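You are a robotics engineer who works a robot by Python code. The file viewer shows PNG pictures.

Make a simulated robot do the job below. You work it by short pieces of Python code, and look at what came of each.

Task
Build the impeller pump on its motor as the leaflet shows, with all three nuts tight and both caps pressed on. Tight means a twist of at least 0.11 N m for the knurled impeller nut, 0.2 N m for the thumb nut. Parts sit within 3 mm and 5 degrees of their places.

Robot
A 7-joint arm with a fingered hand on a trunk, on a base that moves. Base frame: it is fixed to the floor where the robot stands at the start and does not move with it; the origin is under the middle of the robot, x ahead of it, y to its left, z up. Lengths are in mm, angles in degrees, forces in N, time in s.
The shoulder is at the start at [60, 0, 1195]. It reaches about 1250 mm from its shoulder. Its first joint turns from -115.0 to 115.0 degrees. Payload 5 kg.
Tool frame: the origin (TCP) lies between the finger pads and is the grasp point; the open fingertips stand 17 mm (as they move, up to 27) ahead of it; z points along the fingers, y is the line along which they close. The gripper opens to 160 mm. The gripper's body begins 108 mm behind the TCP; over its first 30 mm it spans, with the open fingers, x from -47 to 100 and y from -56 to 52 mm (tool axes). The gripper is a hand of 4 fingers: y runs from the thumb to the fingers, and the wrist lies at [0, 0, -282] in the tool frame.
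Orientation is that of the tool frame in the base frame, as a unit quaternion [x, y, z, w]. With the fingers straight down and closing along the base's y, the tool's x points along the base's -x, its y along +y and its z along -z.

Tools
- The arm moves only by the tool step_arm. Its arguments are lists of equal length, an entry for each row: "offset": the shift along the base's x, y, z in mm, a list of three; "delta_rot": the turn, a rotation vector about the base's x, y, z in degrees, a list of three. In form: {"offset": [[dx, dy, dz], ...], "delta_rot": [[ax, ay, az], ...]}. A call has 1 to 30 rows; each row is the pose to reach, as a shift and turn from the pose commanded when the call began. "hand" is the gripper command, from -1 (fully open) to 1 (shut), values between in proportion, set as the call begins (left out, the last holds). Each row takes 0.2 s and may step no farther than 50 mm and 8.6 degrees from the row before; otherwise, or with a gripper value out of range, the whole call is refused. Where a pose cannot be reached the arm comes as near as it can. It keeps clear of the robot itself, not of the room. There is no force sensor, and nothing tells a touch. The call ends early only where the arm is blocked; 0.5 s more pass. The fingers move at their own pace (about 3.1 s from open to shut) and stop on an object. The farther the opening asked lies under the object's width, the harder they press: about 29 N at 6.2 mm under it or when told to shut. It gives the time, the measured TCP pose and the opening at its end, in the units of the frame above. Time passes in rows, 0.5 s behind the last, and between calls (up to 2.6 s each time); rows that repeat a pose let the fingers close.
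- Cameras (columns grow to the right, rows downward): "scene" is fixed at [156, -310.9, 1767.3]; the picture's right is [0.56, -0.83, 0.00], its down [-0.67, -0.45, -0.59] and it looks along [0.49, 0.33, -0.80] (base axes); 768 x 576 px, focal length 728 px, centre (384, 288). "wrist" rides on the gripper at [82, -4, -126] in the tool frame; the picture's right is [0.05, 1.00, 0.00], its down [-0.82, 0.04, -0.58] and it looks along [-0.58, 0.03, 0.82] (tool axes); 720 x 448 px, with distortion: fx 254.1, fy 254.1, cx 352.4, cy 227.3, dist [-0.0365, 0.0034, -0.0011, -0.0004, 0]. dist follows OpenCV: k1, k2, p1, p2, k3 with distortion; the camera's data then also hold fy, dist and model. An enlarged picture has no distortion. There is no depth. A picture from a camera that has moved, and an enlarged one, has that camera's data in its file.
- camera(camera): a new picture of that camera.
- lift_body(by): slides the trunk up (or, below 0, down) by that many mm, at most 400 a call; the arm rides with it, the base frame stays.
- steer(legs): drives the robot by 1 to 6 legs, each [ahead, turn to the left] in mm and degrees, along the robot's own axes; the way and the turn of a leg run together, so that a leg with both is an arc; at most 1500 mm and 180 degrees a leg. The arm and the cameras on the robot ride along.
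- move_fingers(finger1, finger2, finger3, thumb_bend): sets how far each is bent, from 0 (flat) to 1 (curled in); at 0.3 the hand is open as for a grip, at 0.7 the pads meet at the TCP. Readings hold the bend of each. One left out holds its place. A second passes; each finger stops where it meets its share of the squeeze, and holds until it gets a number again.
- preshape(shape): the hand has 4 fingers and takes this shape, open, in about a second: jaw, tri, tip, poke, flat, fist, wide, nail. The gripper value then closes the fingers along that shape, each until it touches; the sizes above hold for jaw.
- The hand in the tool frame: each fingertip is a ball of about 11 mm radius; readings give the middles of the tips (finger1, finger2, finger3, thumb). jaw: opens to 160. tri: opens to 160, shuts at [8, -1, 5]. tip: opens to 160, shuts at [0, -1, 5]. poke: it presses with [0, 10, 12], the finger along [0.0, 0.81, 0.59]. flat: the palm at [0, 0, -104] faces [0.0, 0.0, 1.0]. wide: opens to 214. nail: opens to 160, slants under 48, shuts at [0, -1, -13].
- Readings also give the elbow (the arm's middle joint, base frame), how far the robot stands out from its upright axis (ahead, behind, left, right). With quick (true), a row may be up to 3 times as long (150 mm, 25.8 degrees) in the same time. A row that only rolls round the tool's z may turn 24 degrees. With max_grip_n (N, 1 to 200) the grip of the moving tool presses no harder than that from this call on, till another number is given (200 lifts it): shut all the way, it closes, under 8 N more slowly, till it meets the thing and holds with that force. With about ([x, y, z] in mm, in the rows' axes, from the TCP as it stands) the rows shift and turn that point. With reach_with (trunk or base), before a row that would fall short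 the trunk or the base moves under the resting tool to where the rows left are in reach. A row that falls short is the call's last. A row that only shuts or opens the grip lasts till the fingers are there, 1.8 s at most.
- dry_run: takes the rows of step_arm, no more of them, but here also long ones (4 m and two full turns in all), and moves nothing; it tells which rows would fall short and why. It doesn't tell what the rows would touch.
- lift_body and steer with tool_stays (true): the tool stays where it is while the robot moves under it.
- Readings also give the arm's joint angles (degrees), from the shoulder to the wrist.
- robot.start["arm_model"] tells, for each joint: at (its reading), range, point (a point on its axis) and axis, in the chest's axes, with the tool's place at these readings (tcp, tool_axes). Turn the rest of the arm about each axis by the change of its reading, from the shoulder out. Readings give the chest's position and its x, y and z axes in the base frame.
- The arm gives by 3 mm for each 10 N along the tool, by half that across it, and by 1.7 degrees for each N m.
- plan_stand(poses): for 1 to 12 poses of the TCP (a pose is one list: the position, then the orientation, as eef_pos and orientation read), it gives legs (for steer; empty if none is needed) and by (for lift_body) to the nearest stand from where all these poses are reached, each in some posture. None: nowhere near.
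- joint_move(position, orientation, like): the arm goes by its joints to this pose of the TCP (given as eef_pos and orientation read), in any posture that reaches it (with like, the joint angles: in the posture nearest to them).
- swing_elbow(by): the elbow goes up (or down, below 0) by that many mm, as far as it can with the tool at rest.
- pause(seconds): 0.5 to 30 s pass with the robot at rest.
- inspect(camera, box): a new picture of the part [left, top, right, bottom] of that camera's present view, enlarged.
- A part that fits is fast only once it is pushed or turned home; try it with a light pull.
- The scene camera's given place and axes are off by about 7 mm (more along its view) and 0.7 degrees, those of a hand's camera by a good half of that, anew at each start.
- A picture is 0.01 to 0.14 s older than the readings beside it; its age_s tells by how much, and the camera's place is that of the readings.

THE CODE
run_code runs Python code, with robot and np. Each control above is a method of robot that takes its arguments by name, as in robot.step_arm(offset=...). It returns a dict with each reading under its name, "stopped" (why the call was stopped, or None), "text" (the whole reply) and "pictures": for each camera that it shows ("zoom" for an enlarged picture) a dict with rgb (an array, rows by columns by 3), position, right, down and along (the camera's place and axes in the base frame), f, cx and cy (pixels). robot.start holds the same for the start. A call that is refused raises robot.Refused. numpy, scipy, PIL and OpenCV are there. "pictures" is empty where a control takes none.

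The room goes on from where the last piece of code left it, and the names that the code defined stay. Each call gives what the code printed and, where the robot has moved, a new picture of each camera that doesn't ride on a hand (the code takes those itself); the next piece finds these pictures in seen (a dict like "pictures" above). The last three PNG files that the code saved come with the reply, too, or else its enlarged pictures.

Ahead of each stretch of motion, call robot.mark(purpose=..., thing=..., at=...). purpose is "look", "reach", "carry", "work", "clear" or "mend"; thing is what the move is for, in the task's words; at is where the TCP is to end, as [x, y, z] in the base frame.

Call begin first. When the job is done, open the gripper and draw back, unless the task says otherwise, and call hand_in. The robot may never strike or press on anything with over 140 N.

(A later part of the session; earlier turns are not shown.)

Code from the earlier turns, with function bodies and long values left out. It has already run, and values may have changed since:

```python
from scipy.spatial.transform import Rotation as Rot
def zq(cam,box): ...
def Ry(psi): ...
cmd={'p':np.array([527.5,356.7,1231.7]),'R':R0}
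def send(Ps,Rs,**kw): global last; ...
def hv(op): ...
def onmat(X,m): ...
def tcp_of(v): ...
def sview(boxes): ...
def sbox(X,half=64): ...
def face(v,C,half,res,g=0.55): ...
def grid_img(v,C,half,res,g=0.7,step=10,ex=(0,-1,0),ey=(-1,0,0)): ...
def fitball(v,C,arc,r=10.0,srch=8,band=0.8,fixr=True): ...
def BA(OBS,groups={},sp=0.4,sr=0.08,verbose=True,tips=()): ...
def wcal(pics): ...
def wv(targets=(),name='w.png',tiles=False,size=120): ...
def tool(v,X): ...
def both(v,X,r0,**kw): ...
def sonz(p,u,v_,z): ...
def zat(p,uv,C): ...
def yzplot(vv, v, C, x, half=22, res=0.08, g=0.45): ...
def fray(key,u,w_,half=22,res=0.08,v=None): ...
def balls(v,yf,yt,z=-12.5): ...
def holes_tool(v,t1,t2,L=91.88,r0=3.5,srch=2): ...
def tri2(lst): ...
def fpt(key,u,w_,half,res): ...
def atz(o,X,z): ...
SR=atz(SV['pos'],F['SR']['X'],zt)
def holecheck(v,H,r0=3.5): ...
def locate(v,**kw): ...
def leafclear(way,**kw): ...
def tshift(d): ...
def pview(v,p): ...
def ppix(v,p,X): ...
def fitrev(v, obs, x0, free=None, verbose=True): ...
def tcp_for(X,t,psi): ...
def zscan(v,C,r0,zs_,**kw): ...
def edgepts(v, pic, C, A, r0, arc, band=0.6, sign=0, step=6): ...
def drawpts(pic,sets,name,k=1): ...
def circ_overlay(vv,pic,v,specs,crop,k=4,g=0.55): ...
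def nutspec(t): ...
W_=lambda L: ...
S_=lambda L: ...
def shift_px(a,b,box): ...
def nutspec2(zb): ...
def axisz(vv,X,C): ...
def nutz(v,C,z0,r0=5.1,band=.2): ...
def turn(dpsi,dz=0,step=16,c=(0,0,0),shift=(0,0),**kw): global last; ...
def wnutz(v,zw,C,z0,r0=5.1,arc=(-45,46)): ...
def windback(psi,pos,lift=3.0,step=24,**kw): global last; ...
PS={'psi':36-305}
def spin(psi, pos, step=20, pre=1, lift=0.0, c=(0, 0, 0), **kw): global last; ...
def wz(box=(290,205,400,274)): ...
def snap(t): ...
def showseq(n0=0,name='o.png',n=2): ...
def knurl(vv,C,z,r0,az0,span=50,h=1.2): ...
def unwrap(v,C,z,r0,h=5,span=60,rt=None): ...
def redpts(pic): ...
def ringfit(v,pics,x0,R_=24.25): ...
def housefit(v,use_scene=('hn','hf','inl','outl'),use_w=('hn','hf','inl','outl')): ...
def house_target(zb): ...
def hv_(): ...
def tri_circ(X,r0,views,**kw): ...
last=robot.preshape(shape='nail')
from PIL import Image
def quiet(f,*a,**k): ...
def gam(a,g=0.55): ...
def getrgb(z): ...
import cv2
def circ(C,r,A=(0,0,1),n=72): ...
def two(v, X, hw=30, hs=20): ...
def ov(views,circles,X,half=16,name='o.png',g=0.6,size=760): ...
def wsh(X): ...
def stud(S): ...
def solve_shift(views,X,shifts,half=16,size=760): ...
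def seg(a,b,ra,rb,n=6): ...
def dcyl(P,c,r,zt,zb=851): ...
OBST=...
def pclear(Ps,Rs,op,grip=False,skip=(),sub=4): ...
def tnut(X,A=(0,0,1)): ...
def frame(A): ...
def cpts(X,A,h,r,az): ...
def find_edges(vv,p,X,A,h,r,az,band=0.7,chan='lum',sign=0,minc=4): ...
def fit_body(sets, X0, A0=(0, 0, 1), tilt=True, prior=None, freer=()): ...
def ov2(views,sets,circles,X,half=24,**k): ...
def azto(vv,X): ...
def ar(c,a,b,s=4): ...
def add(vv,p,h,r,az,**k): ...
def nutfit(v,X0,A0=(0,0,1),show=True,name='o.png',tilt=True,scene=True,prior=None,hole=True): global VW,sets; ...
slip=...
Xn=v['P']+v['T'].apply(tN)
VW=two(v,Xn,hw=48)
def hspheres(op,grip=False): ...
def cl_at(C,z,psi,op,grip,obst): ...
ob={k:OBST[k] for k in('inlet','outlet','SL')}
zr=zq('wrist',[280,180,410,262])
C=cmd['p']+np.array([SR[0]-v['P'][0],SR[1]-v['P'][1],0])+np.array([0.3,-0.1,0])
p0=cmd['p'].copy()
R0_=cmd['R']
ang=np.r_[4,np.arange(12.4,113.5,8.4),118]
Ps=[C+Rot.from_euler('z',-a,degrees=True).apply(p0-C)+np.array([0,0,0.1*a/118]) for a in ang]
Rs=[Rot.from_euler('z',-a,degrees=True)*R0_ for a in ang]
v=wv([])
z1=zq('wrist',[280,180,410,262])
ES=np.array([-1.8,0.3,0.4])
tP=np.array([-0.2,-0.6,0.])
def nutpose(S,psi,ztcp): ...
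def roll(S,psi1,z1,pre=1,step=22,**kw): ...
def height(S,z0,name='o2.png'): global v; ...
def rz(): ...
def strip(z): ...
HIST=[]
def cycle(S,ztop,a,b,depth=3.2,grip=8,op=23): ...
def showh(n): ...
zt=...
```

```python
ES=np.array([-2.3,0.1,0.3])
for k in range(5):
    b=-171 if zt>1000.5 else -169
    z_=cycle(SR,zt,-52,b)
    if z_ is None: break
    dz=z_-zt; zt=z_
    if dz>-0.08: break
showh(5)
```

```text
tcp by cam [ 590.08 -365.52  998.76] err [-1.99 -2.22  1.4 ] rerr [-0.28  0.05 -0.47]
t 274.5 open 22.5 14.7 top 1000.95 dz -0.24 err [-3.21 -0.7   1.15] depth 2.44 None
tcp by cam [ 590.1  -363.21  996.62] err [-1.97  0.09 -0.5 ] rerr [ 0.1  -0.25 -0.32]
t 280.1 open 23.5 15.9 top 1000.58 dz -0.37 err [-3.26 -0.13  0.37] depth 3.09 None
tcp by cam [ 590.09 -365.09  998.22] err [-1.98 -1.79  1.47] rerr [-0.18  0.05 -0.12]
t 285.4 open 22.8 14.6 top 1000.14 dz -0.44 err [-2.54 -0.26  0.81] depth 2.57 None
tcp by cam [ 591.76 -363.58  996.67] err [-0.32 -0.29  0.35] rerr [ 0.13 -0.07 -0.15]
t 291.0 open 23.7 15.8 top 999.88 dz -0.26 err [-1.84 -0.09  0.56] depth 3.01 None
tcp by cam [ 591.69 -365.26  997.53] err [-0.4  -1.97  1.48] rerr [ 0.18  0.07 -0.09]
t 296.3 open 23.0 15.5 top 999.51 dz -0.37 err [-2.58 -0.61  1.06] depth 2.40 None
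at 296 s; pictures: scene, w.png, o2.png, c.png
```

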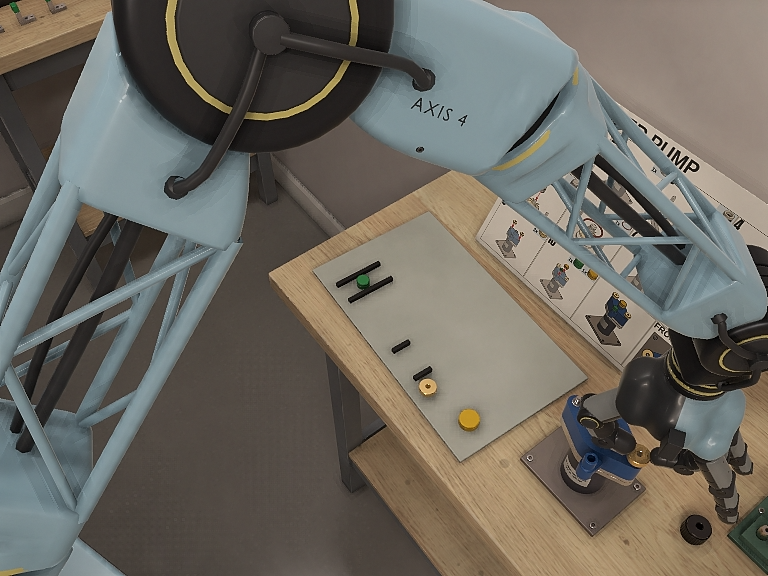

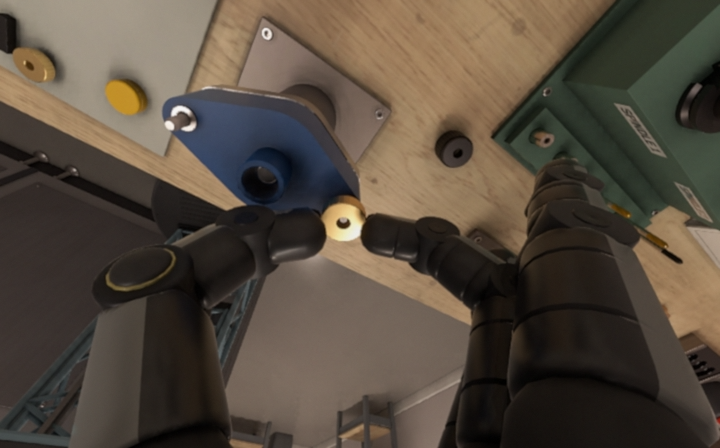

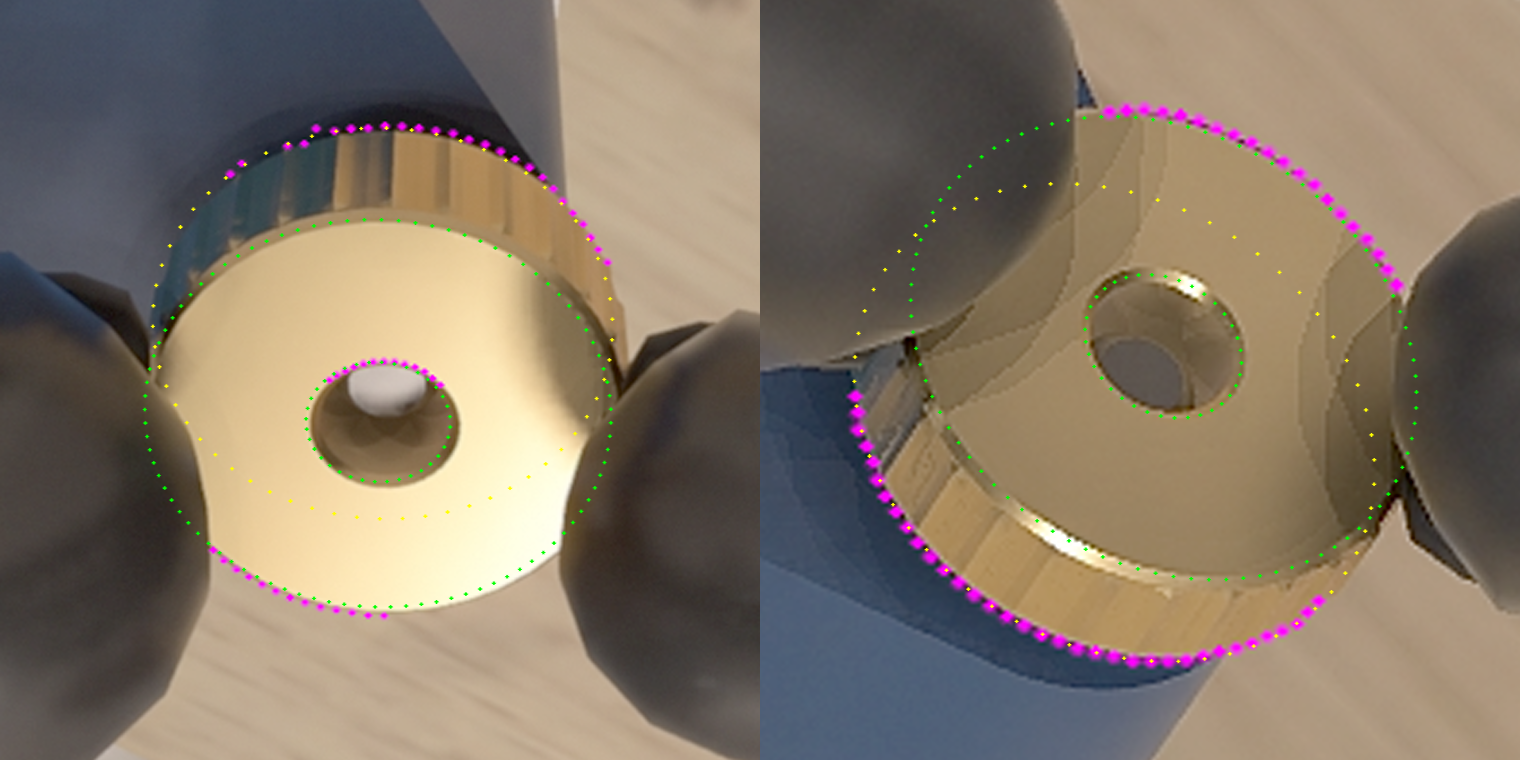

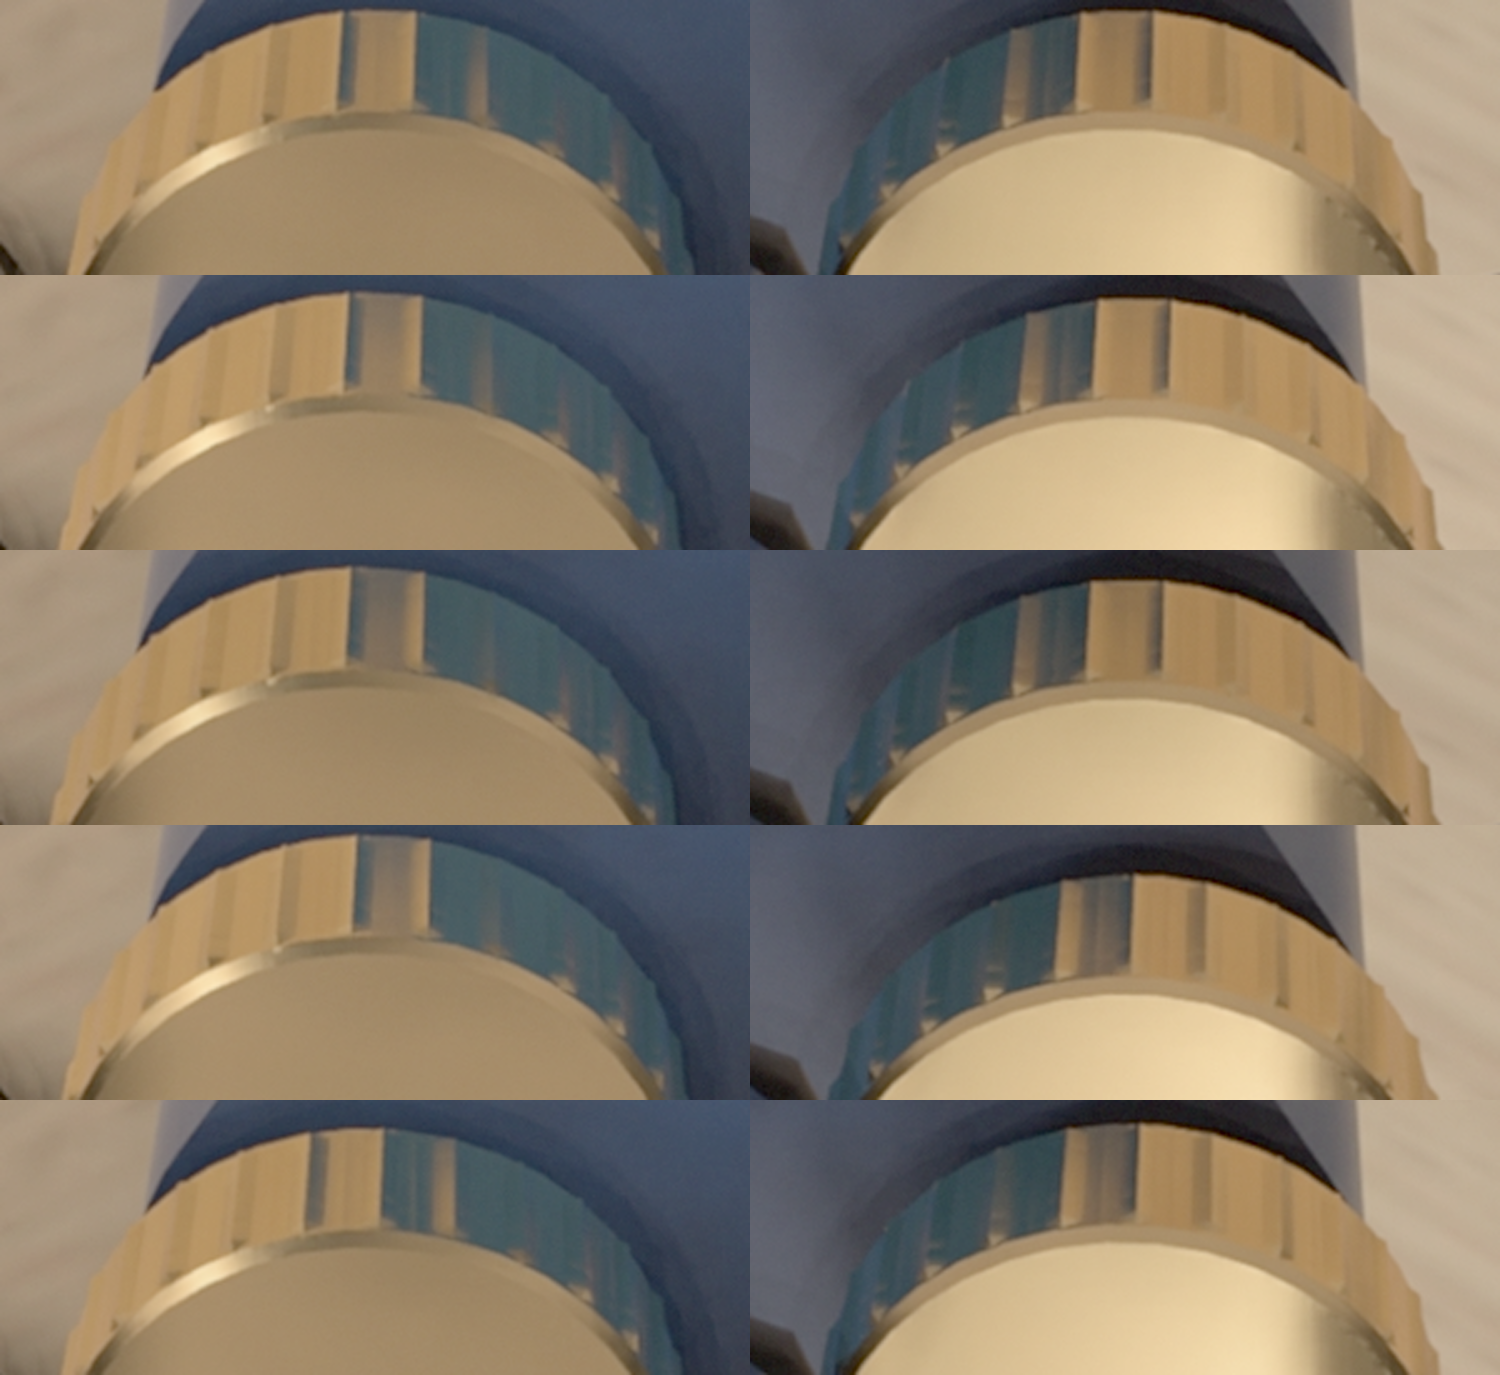

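```python
for k in range(3):
    z_=cycle(SR,zt,-52,-167.5,depth=3.4)
    if z_ is None: break
    dz=z_-zt; zt=z_
    if dz>-0.17: break
showh(k+1)
```

```text
tcp by cam [ 589.61 -365.3   996.41] err [-2.49 -2.02  0.92] rerr [ 0.2   0.06 -0.44]
t 301.9 open 22.8 14.5 top 999.31 dz -0.21 err [-3.52 -0.96  0.78] depth 3.03 None
tcp by cam [ 590.21 -363.76  996.1 ] err [-1.89 -0.48  0.82] rerr [ 0.07 -0.12 -0.46]
t 307.6 open 22.4 16.3 top 999.09 dz -0.22 err [-2.93 -0.71  0.3 ] depth 3.51 None
tcp by cam [ 591.69 -364.21  996.02] err [-0.42 -0.93  0.95] rerr [ 0.03 -0.26 -0.56]
t 313.1 open 23.0 14.6 top 998.69 dz -0.40 err [-2.99 -0.53  1.23] depth 2.39 None
at 313 s; pictures: scene, w.png, o2.png, c.png
```

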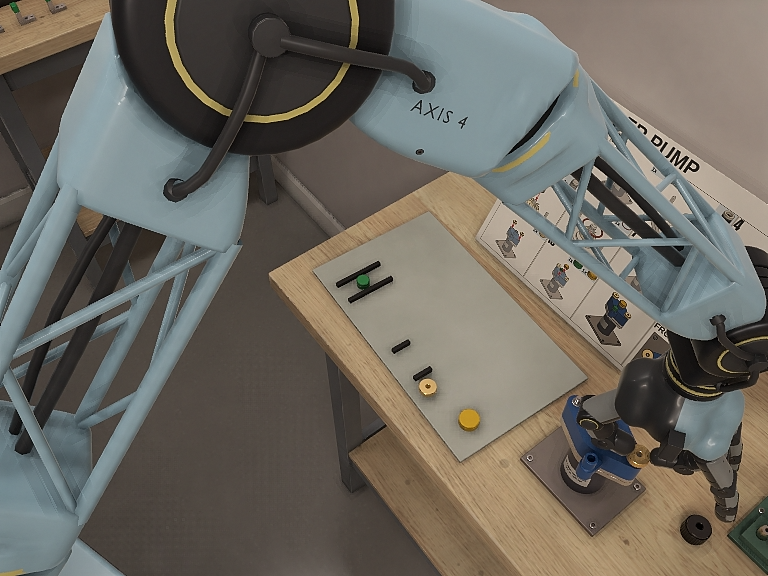

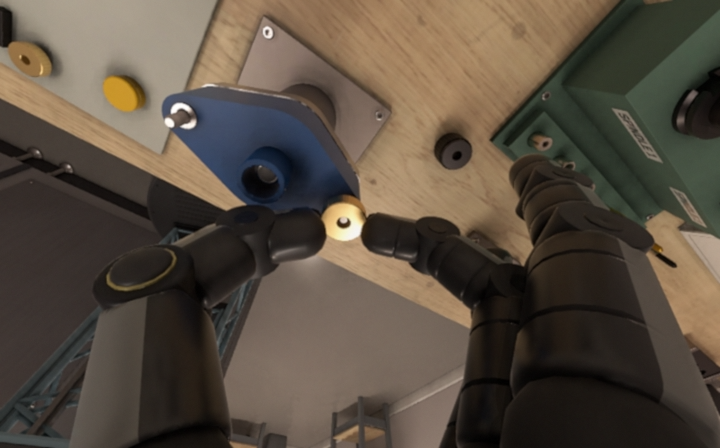

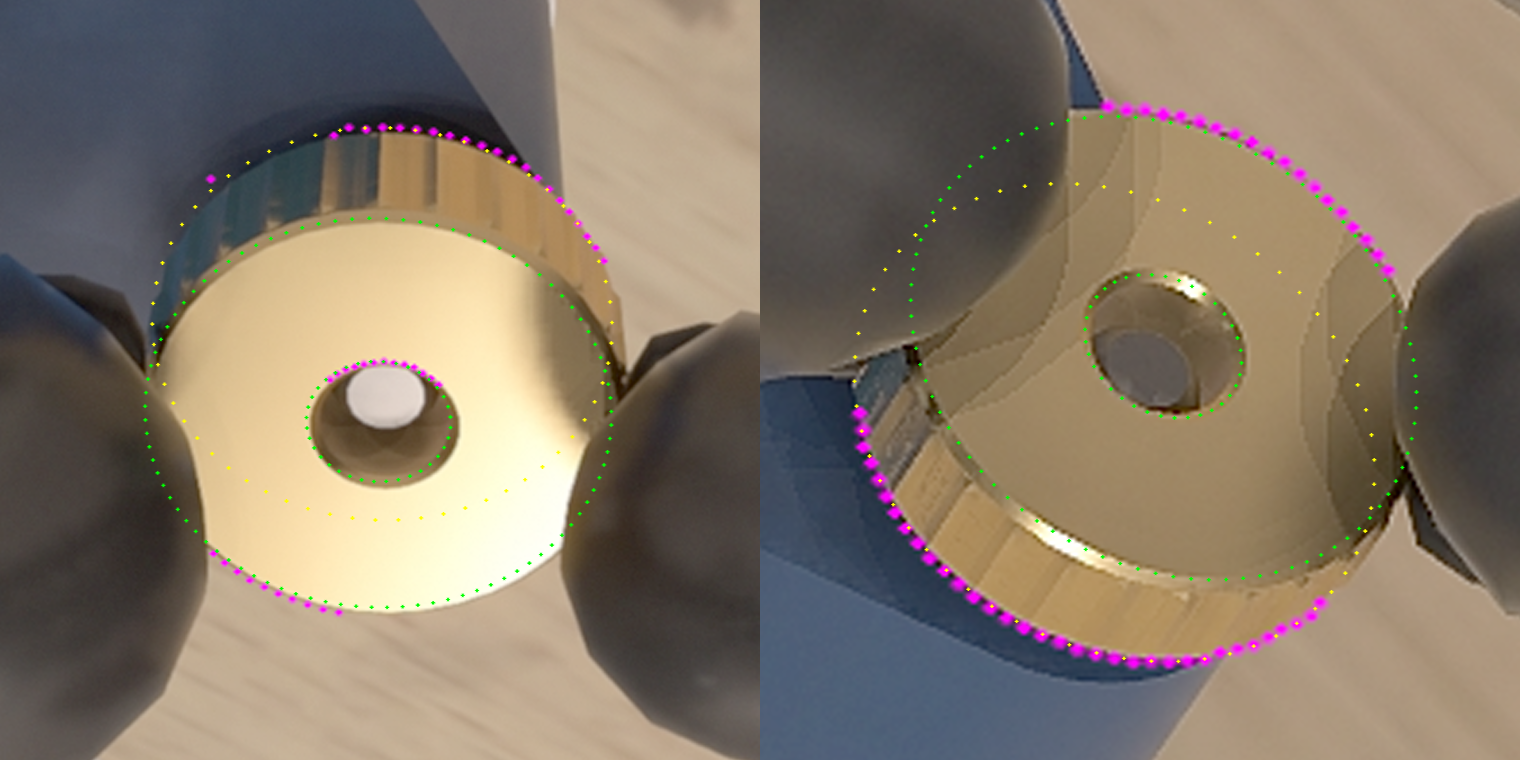

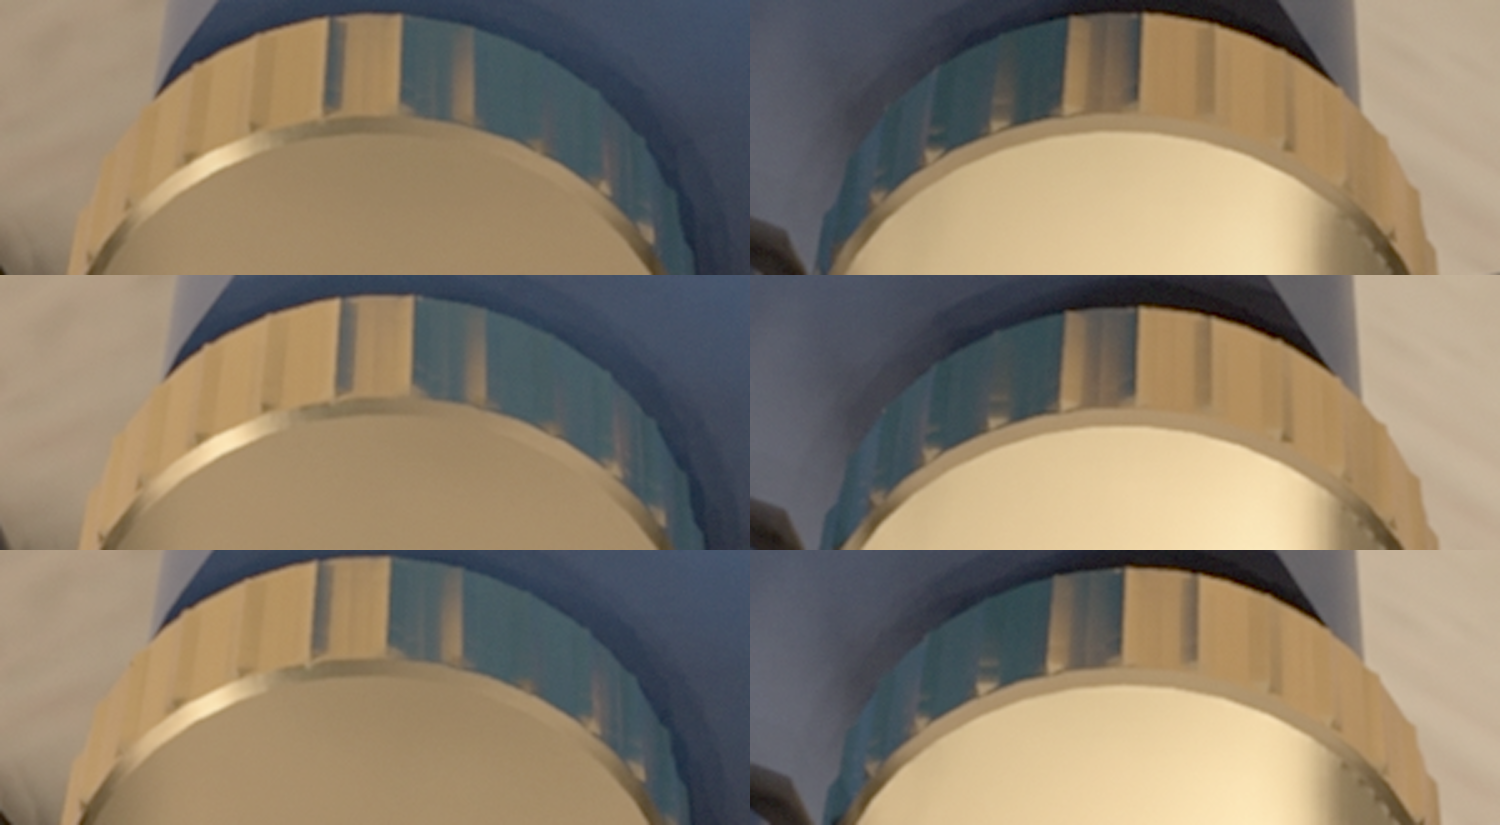

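```python
z_=cycle(SR,zt,-52,-167,depth=3.4); zt=z_
showh(2)
```

```text
tcp by cam [ 591.5 -363.2  994.6] err [-0.6   0.08 -0.07] rerr [-0.09  0.12 -0.11]
t 318.8 open 23.3 15.3 top 997.99 dz -0.70 err [-1.83  0.29  0.55] depth 2.77 None
at 319 s; pictures: scene, w.png, o2.png, c.png
```

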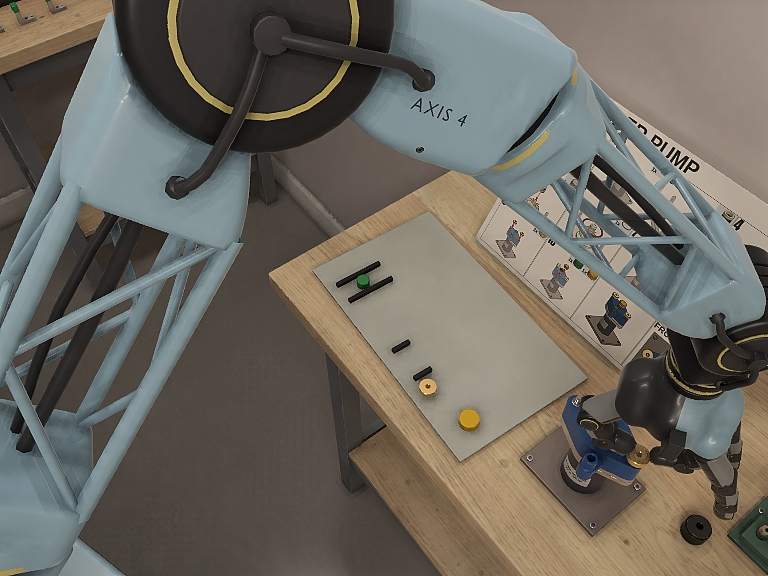

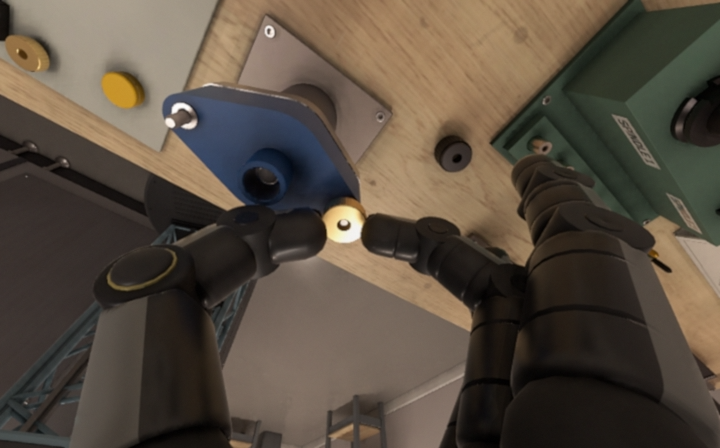

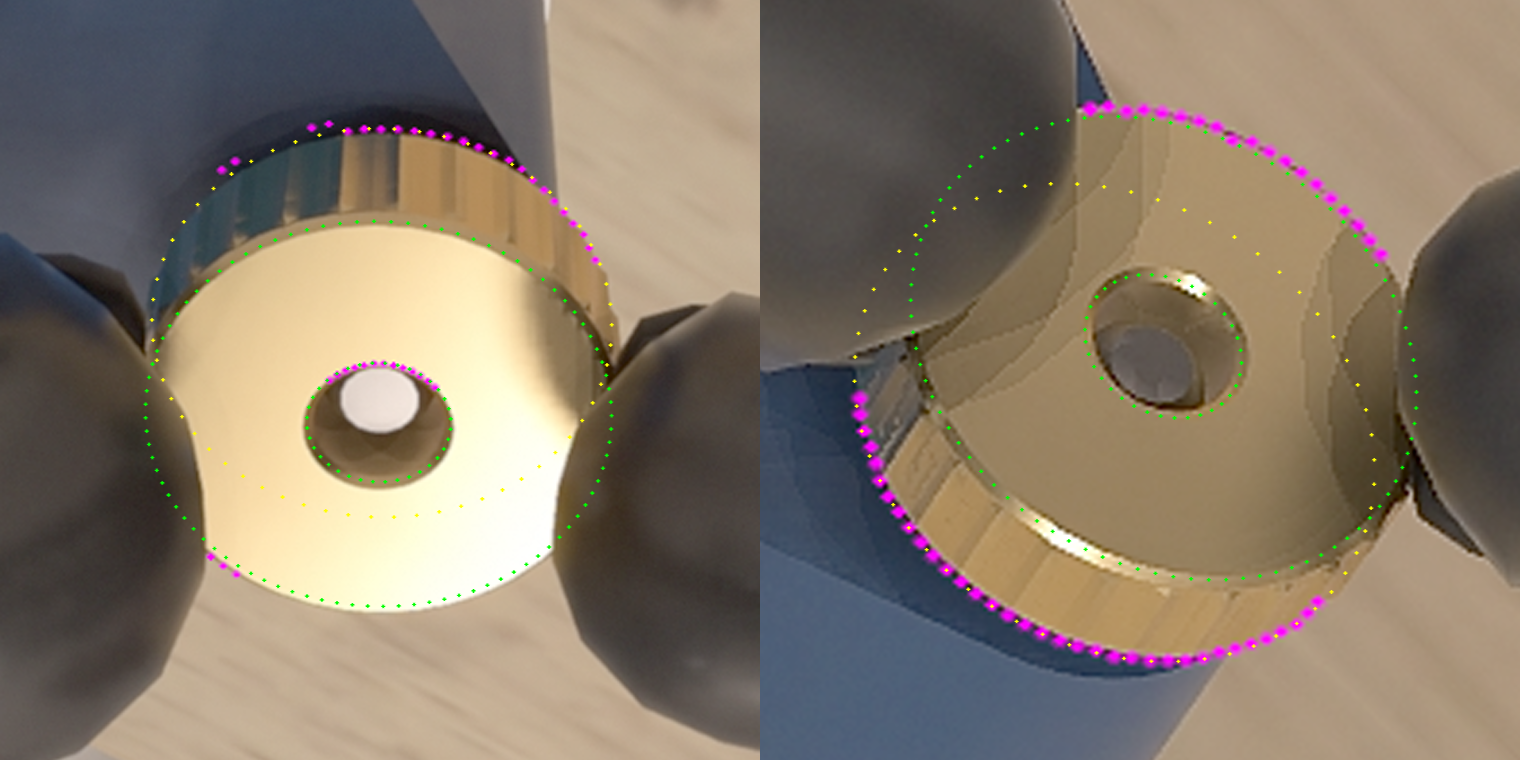

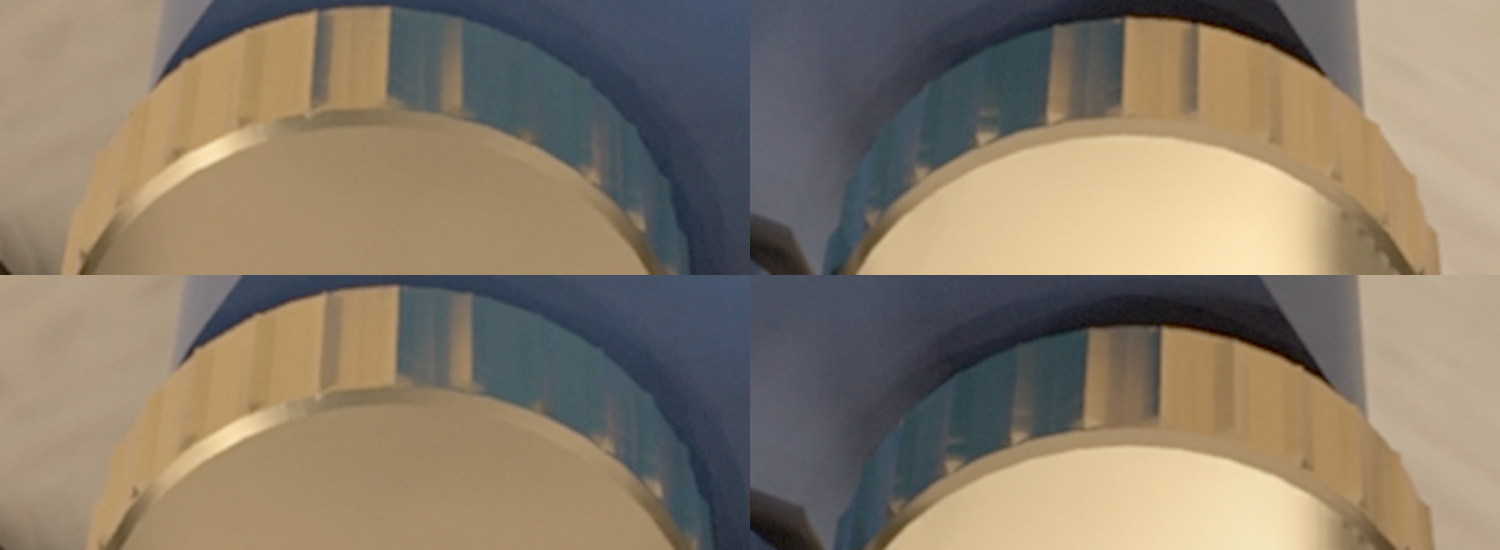

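```python
ob={k:OBST[k] for k in('inlet','outlet','SL')}
for k in ('h8','h7','h6'): ob[k]=OBST[k]
for psi_ in (-50,-55,-58,-62,-66,-100,-110,-115,-120,-125,-130,-140):
    print(psi_,cl_at(SR,984.8,psi_,20,True,ob),cl_at(SR,984.8,psi_,32,False,ob),cl_at(SR,990,psi_,32,False,ob))
```

```text
-50 (-1.0, 'h7') (0.9, 'inlet') (1.3, 'inlet')
-55 (4.1, 'inlet') (4.3, 'inlet') (4.5, 'inlet')
-58 (6.0, 'inlet') (6.2, 'inlet') (6.4, 'inlet')
-62 (8.5, 'inlet') (8.7, 'inlet') (8.8, 'inlet')
-66 (10.8, 'inlet') (11.1, 'inlet') (11.1, 'inlet')
-100 (16.6, 'outlet') (16.3, 'outlet') (17.9, 'outlet')
-110 (10.3, 'outlet') (9.7, 'outlet') (12.0, 'outlet')
-115 (7.1, 'outlet') (6.3, 'outlet') (9.1, 'outlet')
-120 (4.1, 'outlet') (3.1, 'outlet') (6.4, 'outlet')
-125 (1.5, 'outlet') (0.1, 'outlet') (4.1, 'outlet')
-130 (-0.5, 'outlet') (-2.1, 'outlet') (2.4, 'outlet')
-140 (-2.3, 'outlet') (-4.1, 'outlet') (0.8, 'outlet')
at 319 s; pictures: none, as the robot has not moved
```

```python
def rows(S,lst,pre=1,**kw):
    Ps=[cmd['p'].copy()]*pre+[nutpose(S,a,z) for a,z in lst]; Rs=[cmd['R']]*pre+[Ry(a) for a,z in lst]
    r=send(Ps,Rs,**kw); PS['psi']=lst[-1][0]; return r
r=rows(SR,[(-158,995.5),(-138,995.5),(-118,994.8),(-98,991.5),(-78,988),(-63,985.6),(-56,984.9)],hand=hv(33),max_grip_n=40)
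v=wv([]); _=locate(v)
Xn=np.array([SR[0],SR[1],998.35])
print(tool(v,Xn))
VW=two(v,Xn,hw=48); ov(VW,tnut(Xn),Xn-[0,0,4],half=24)
za=rz()
```

```text
Traceback (most recent call last):
  File "code155", line 4, in <module>
    r=rows(SR,[(-158,995.5),(-138,995.5),(-118,994.8),(-98,991.5),(-78,988),(-63,985.6),(-56,984.9)],hand=hv(33),max_grip_n=40)
  File "code155", line 3, in rows
    r=send(Ps,Rs,**kw); PS['psi']=lst[-1][0]; return r
  File "code9", line 15, in send
    r=robot.step_arm(offset=off,delta_rot=dr,**kw)
Refused: row 5 steps farther than a row can; nothing moved
at 319 s; pictures: scene
```

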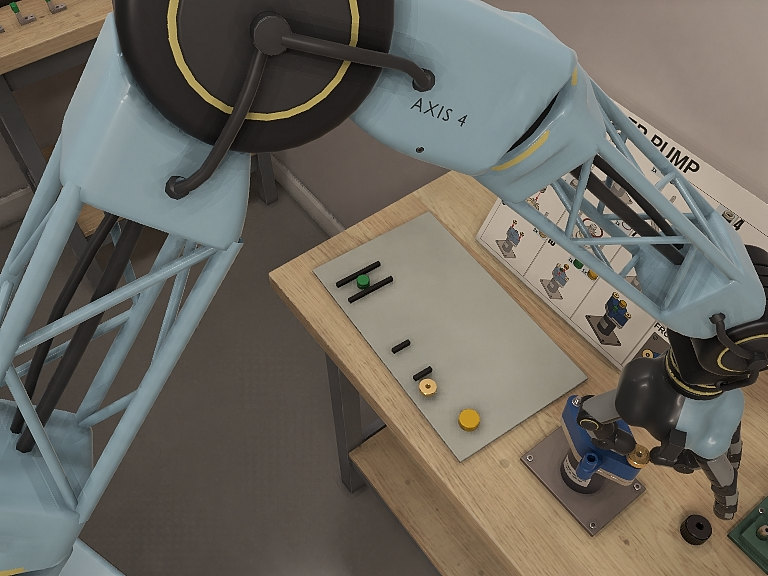

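```python
r=rows(SR,[(-157,995.3),(-135,995.3),(-112,995.0),(-92,994.6),(-83.6,993),(-75.2,990.5),(-66.8,988),(-59.5,985.8),(-56,984.9)],hand=hv(33),max_grip_n=40)
v=wv([]); _=locate(v)
Xn=np.array([SR[0],SR[1],998.35])
print(tool(v,Xn))
VW=two(v,Xn,hw=48); ov(VW,tnut(Xn),Xn-[0,0,4],half=24)
za=rz()
```

```text
t 322.3 stop None pos [592.1, -362.2, 986.1] err [-0.06  0.04  1.5 ] rerr [0.16 0.05 0.31] open 32.7 q [33.8, 33.2, -0.6, 106.0, 0.6, 40.8, -69.0]
   tips [[30.8, 124.7, -15.1], [0.4, 27.2, -11.2], [-29.6, 121.7, -13.8], [0.0, -28.7, -14.4]]
tcp by cam [ 591.82 -362.15  985.81] err [-0.34  0.09  1.21] rerr [ 0.15 -0.09  0.31]
located n 10 d [-1.18  0.02 -0.19  0.03  0.05  0.07] sd [0.41 0.42 0.39] rms 0.91 tcp [ 590.61 -362.    985.54] err [-1.56  0.24  0.94] rerr [ 0.18 -0.04  0.38]
[  0.14  -1.26 -12.82]
at 322 s; pictures: scene, w.png, o.png
```

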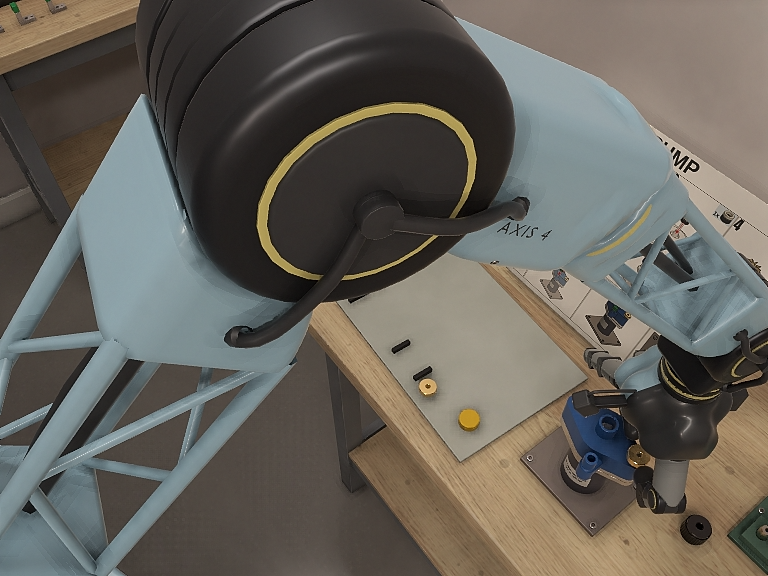

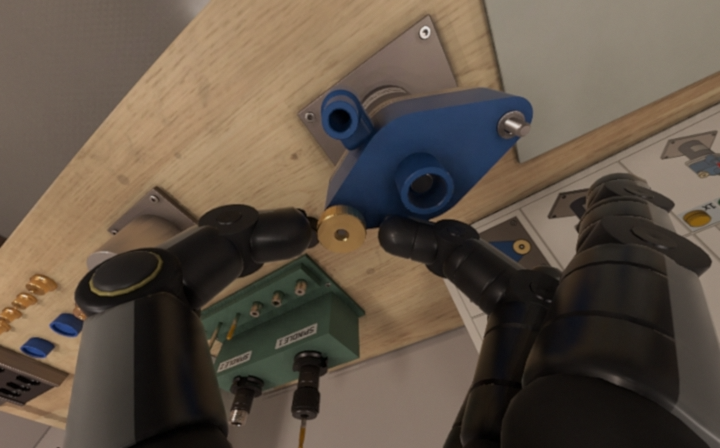

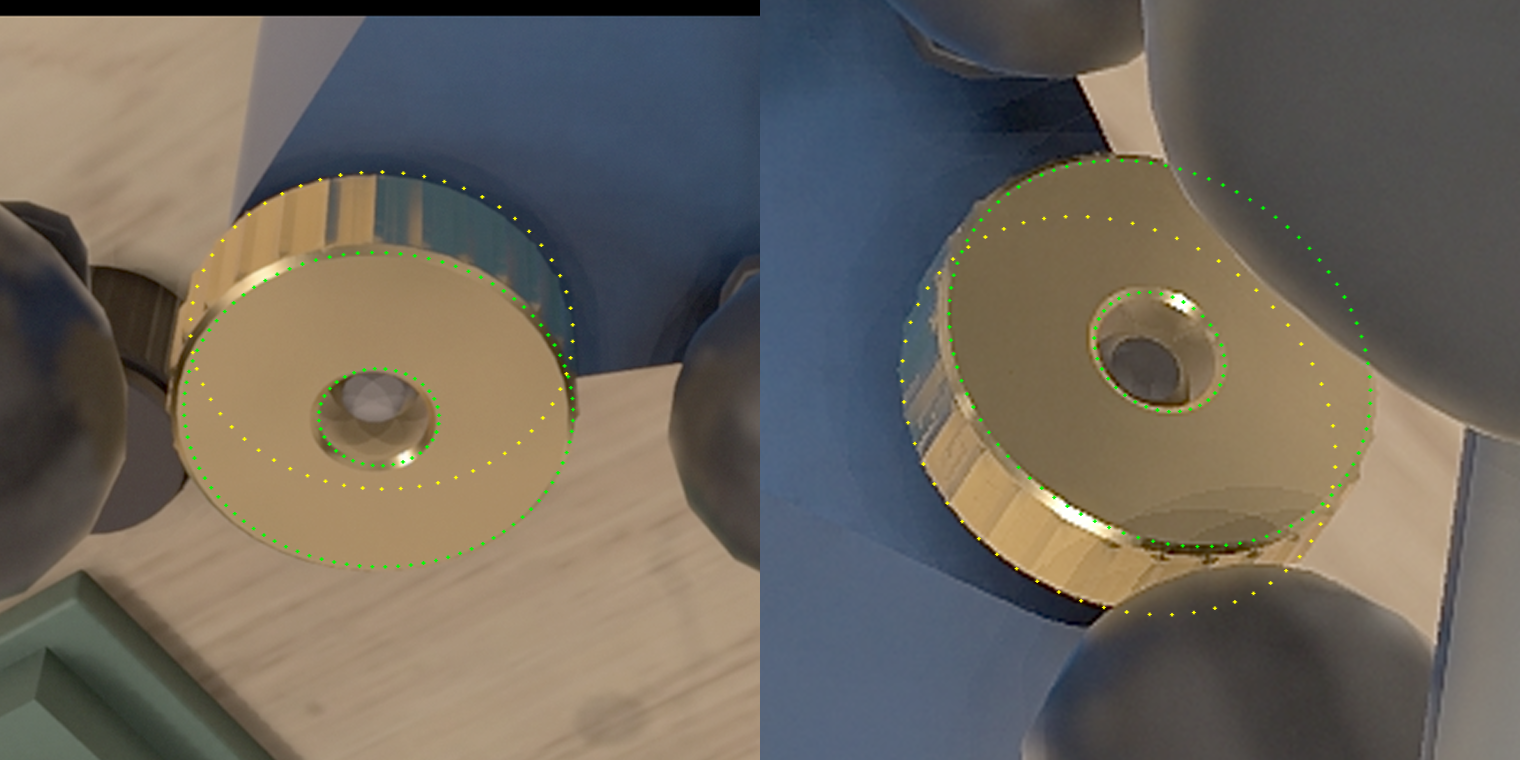

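```python
ES=np.array([-1.8,0.2,0.6]); tP=np.array([0,-0.3,0.])
SEQ2=[]
def sn(t):
    sv=sview([sbox(Xn,48)])
    SEQ2.append((t,rz(),sv))
def ribs(vv,X,a0,a1,h=-4.5,r=12.5):
    az=np.arange(a0,a1,0.25); zs_=np.arange(0.5,-9.6,-0.06)
    P=np.stack([X[0]+r*np.cos(np.radians(az))[None,:]+0*zs_[:,None],X[1]+r*np.sin(np.radians(az))[None,:]+0*zs_[:,None],X[2]+zs_[:,None]+0*az[None,:]],-1)
    p=vv['pics'][-1]; q=ppix(vv,p,P.reshape(-1,3)).reshape(len(zs_),len(az),2).astype(np.float32)
    return cv2.remap(p['rgb'],q[...,0],q[...,1],cv2.INTER_CUBIC)
def showr(lst,X,a0=115,a1=235):
    ims=[]
    for t,z,sv in lst:
        a=cv2.resize(gam(ribs(sv,X,a0,a1),0.8),(720,200)); 
        for x in range(0,720,90): cv2.line(a,(x,0),(x,12),(255,0,0),1)
        b=cv2.resize(gam(z['rgb'][100:220,190:510]),(533,200),interpolation=cv2.INTER_CUBIC)
        cv2.putText(a,str(t),(5,195),0,0.6,(255,255,0),2)
        ims.append(np.hstack([a,b]))
    Image.fromarray(np.vstack(ims)).save('c.png')
sn('open')
r=rows(SR,[(-60,984.9),(-68,984.9),(-76,984.9)],hand=1,max_grip_n=40); sn(-76)
v=wv([]); _=locate(v)
showr(SEQ2,Xn)
```

```text
t 324.5 stop None pos [591.0, -362.8, 986.0] err [-0.57 -0.03  1.7 ] rerr [0.05 0.25 0.06] open 17.7 q [29.9, 33.5, -5.6, 105.9, 4.6, 41.0, -52.1]
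   tips [[30.2, 97.1, 3.5], [0.2, 17.9, -12.1], [-29.6, 105.2, 1.9], [0.0, -22.6, -14.9]]
tcp by cam [ 591.41 -363.64  984.9 ] err [-0.16 -0.87  0.6 ] rerr [0.16 0.19 0.01]
located n 12 d [-0.81  0.91  0.14 -0.    0.01  0.03] sd [0.42 0.34 0.27] rms 0.87 tcp [ 590.61 -362.72  985.03] err [-0.96  0.05  0.73] rerr [0.16 0.2  0.04]
at 324 s; pictures: scene, w.png, c.png
```

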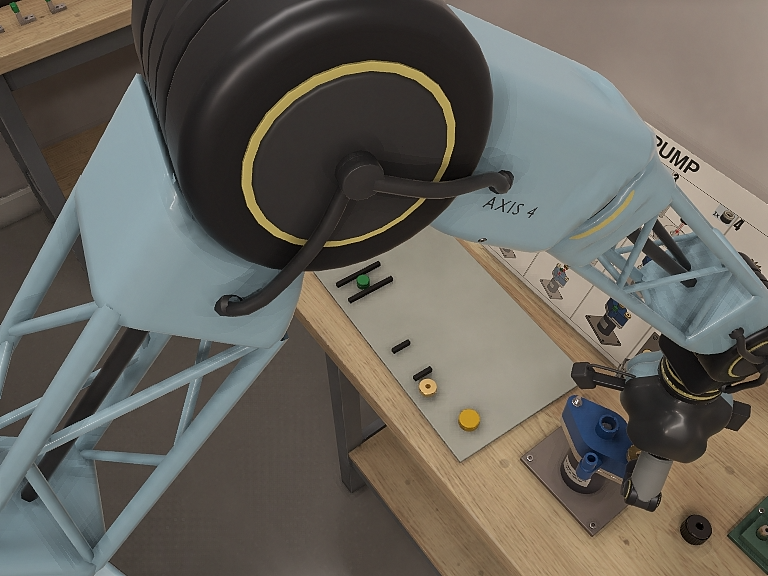

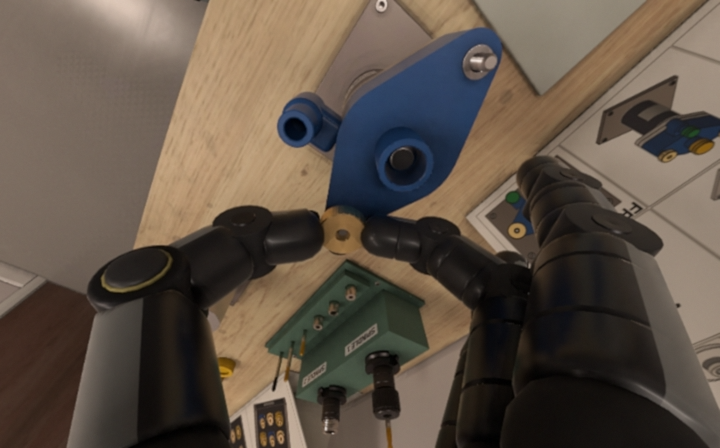

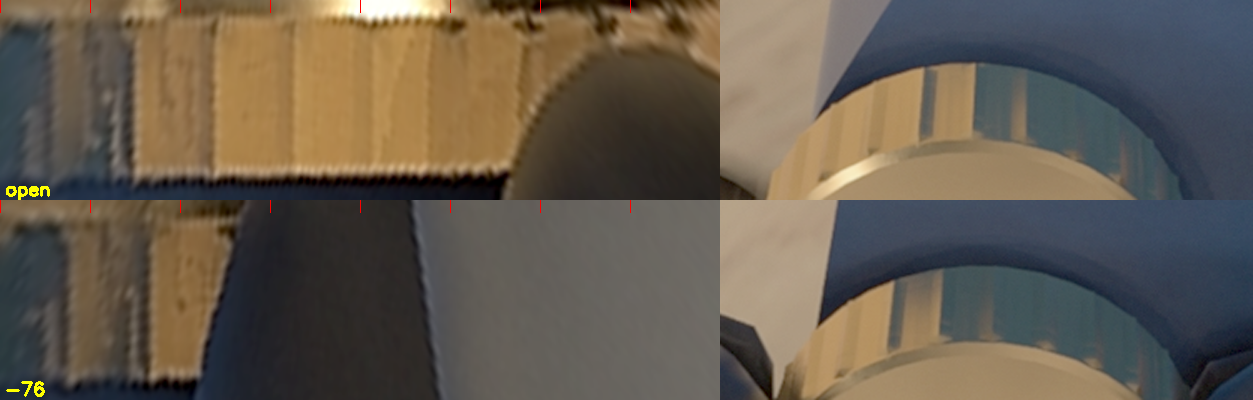

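```python
r=rows(SR,[(-80,984.9),(-88,984.9),(-96,984.9)],pre=0); sn(-96)
v=wv([]); _=locate(v)
r=rows(SR,[(-100,984.9),(-108,984.9),(-115,984.9),(-118,984.9)],pre=0); sn(-118)
v=wv([]); _=locate(v)
showr(SEQ2,Xn)
```

```text
t 325.9 stop None pos [591.4, -363.0, 985.6] err [-0.18 -0.13  1.3 ] rerr [ 0.09  0.24 -0.08] open 17.7 q [26.2, 33.8, -10.5, 105.9, 8.7, 41.3, -35.5]
   tips [[30.0, 94.1, 4.1], [0.2, 17.9, -12.1], [-30.3, 102.6, 2.1], [0.0, -22.3, -15.3]]
tcp by cam [ 591.44 -364.12  985.94] err [-0.13 -1.25  1.64] rerr [-0.02  0.13  0.01]
located n 14 d [-0.84  0.98 -0.52  0.05 -0.03  0.04] sd [0.43 0.32 0.19] rms 0.56 tcp [ 590.73 -363.03  985.35] err [-0.84 -0.16  1.05] rerr [0.03 0.1  0.05]
t 327.2 stop None pos [591.2, -363.3, 985.9] err [-0.34 -0.32  1.6 ] rerr [ 0.18  0.37 -0.15] open 17.1 q [22.2, 34.4, -15.8, 105.6, 13.3, 42.1, -17.2]
   tips [[30.4, 93.0, 4.7], [0.2, 17.9, -12.1], [-30.3, 102.6, 2.1], [0.0, -22.3, -15.3]]
tcp by cam [ 591.03 -363.25  985.5 ] err [-0.51 -0.27  1.2 ] rerr [ 0.14  0.29 -0.2 ]
located n 13 d [-1.1   0.27 -0.11  0.03  0.04  0.09] sd [0.45 0.31 0.17] rms 0.34 tcp [ 589.95 -362.97  985.38] err [-1.59  0.01  1.08] rerr [ 0.17  0.34 -0.11]
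at 327 s; pictures: scene, w.png, c.png
```

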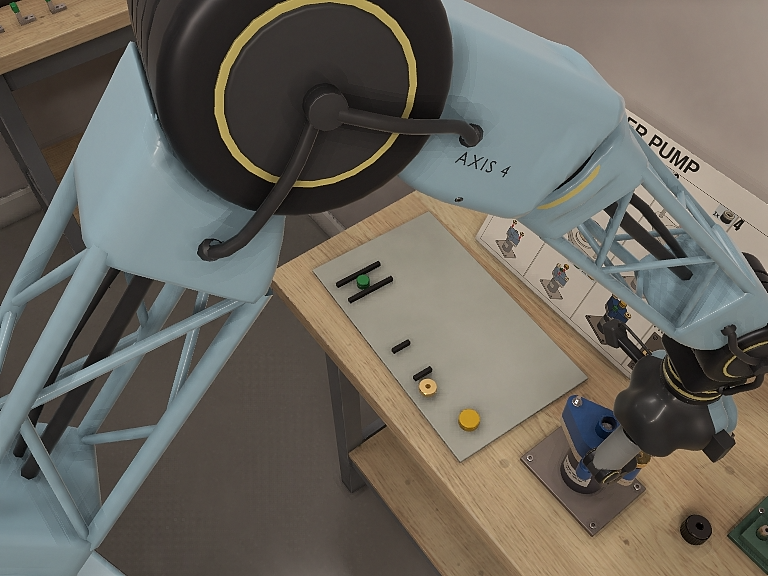

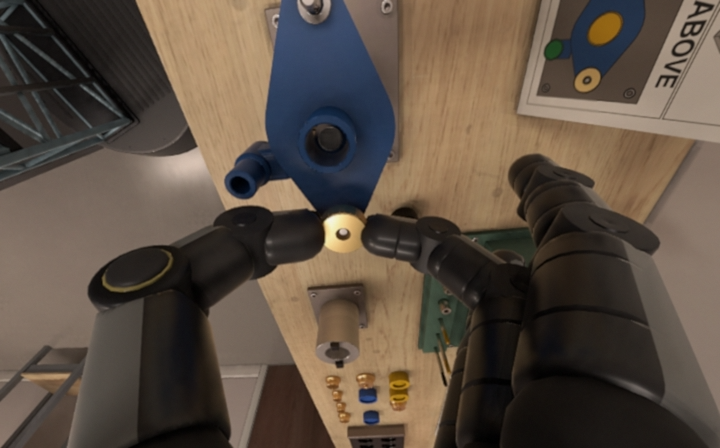

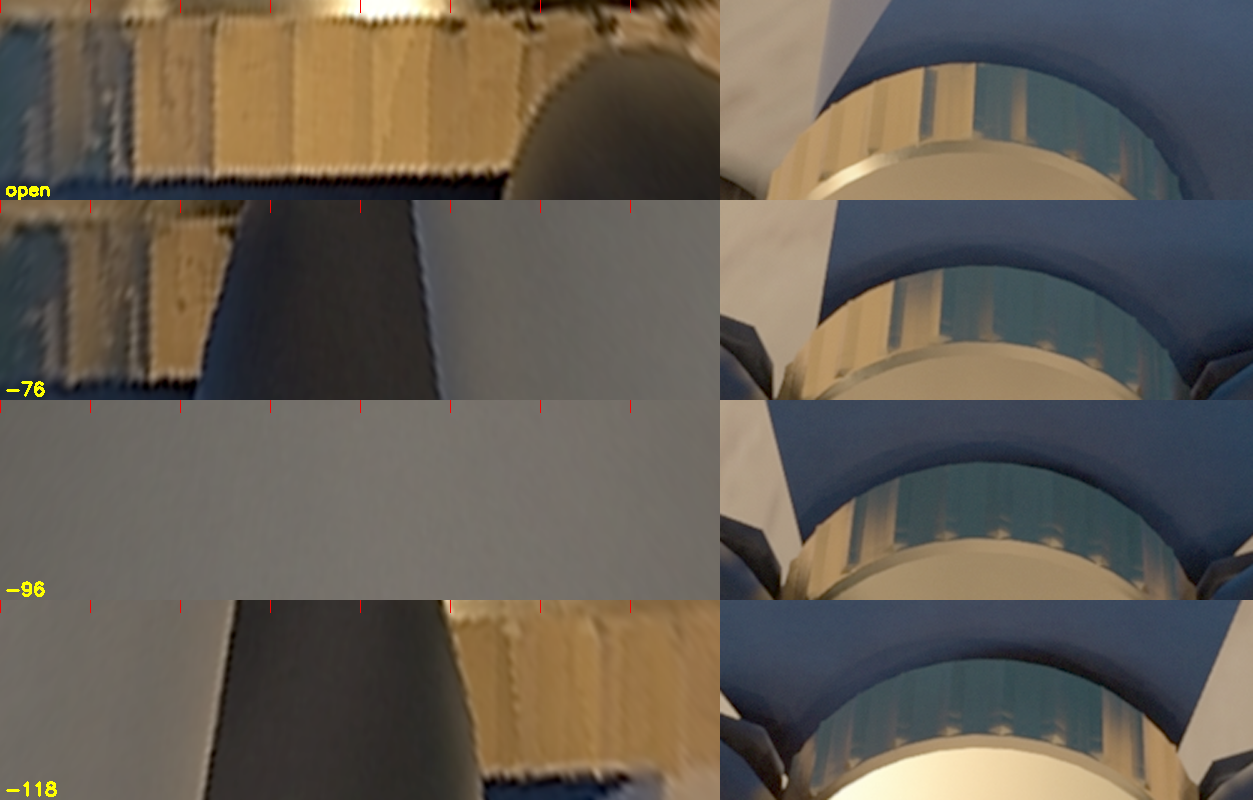

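```python
def yawerr(v): return np.degrees((v['T']*v['cmd'][1].inv()).as_rotvec()[2])
def firm(S,a,b,z=984.9,op=31):
    global v
    n=int(np.ceil(abs(PS['psi']-a)/22+1)); w=np.ones(n); w[0]=w[-1]=.5; f=np.cumsum(w)/w.sum(); p0=PS['psi']
    r=quiet(rows,S,[(p0+(a-p0)*t,z) for t in f],hand=hv(op),max_grip_n=40); sn('open')
    mid=(a+b)/2
    n=int(np.ceil(abs(mid-a)/9+1)); w=np.ones(n); w[0]=w[-1]=.5; f=np.cumsum(w)/w.sum()
    r=quiet(rows,S,[(a+(mid-a)*t,z) for t in f],hand=1,max_grip_n=40); sn(mid)
    v=wv([]); _=quiet(locate,v); print(mid,r['opening'],'yaw %.2f'%yawerr(v),(v['P']-cmd['p']).round(2))
    r=quiet(rows,S,[(mid+(b-mid)*t,z) for t in f],pre=0); sn(b)
    v=wv([]); _=quiet(locate,v); print(b,r['opening'],'yaw %.2f'%yawerr(v),(v['P']-cmd['p']).round(2))
SEQ2=[]
ES=np.array([-1.5,0.1,0.8])
firm(SR,-56,-118)
showr(SEQ2,Xn)
```

```text
tcp by cam [ 591.13 -363.41  985.26] err [-0.15 -0.69  1.16] rerr [-0.06  0.15 -0.03]
-87.0 17.2 yaw 0.11 [-1.53 -0.3   0.89]
tcp by cam [ 590.92 -363.69  984.93] err [-0.32 -0.81  0.83] rerr [ 0.18  0.1  -0.3 ]
-118 17.1 yaw -0.18 [-1.81 -0.08  0.8 ]
at 333 s; pictures: scene, w.png, c.png
```

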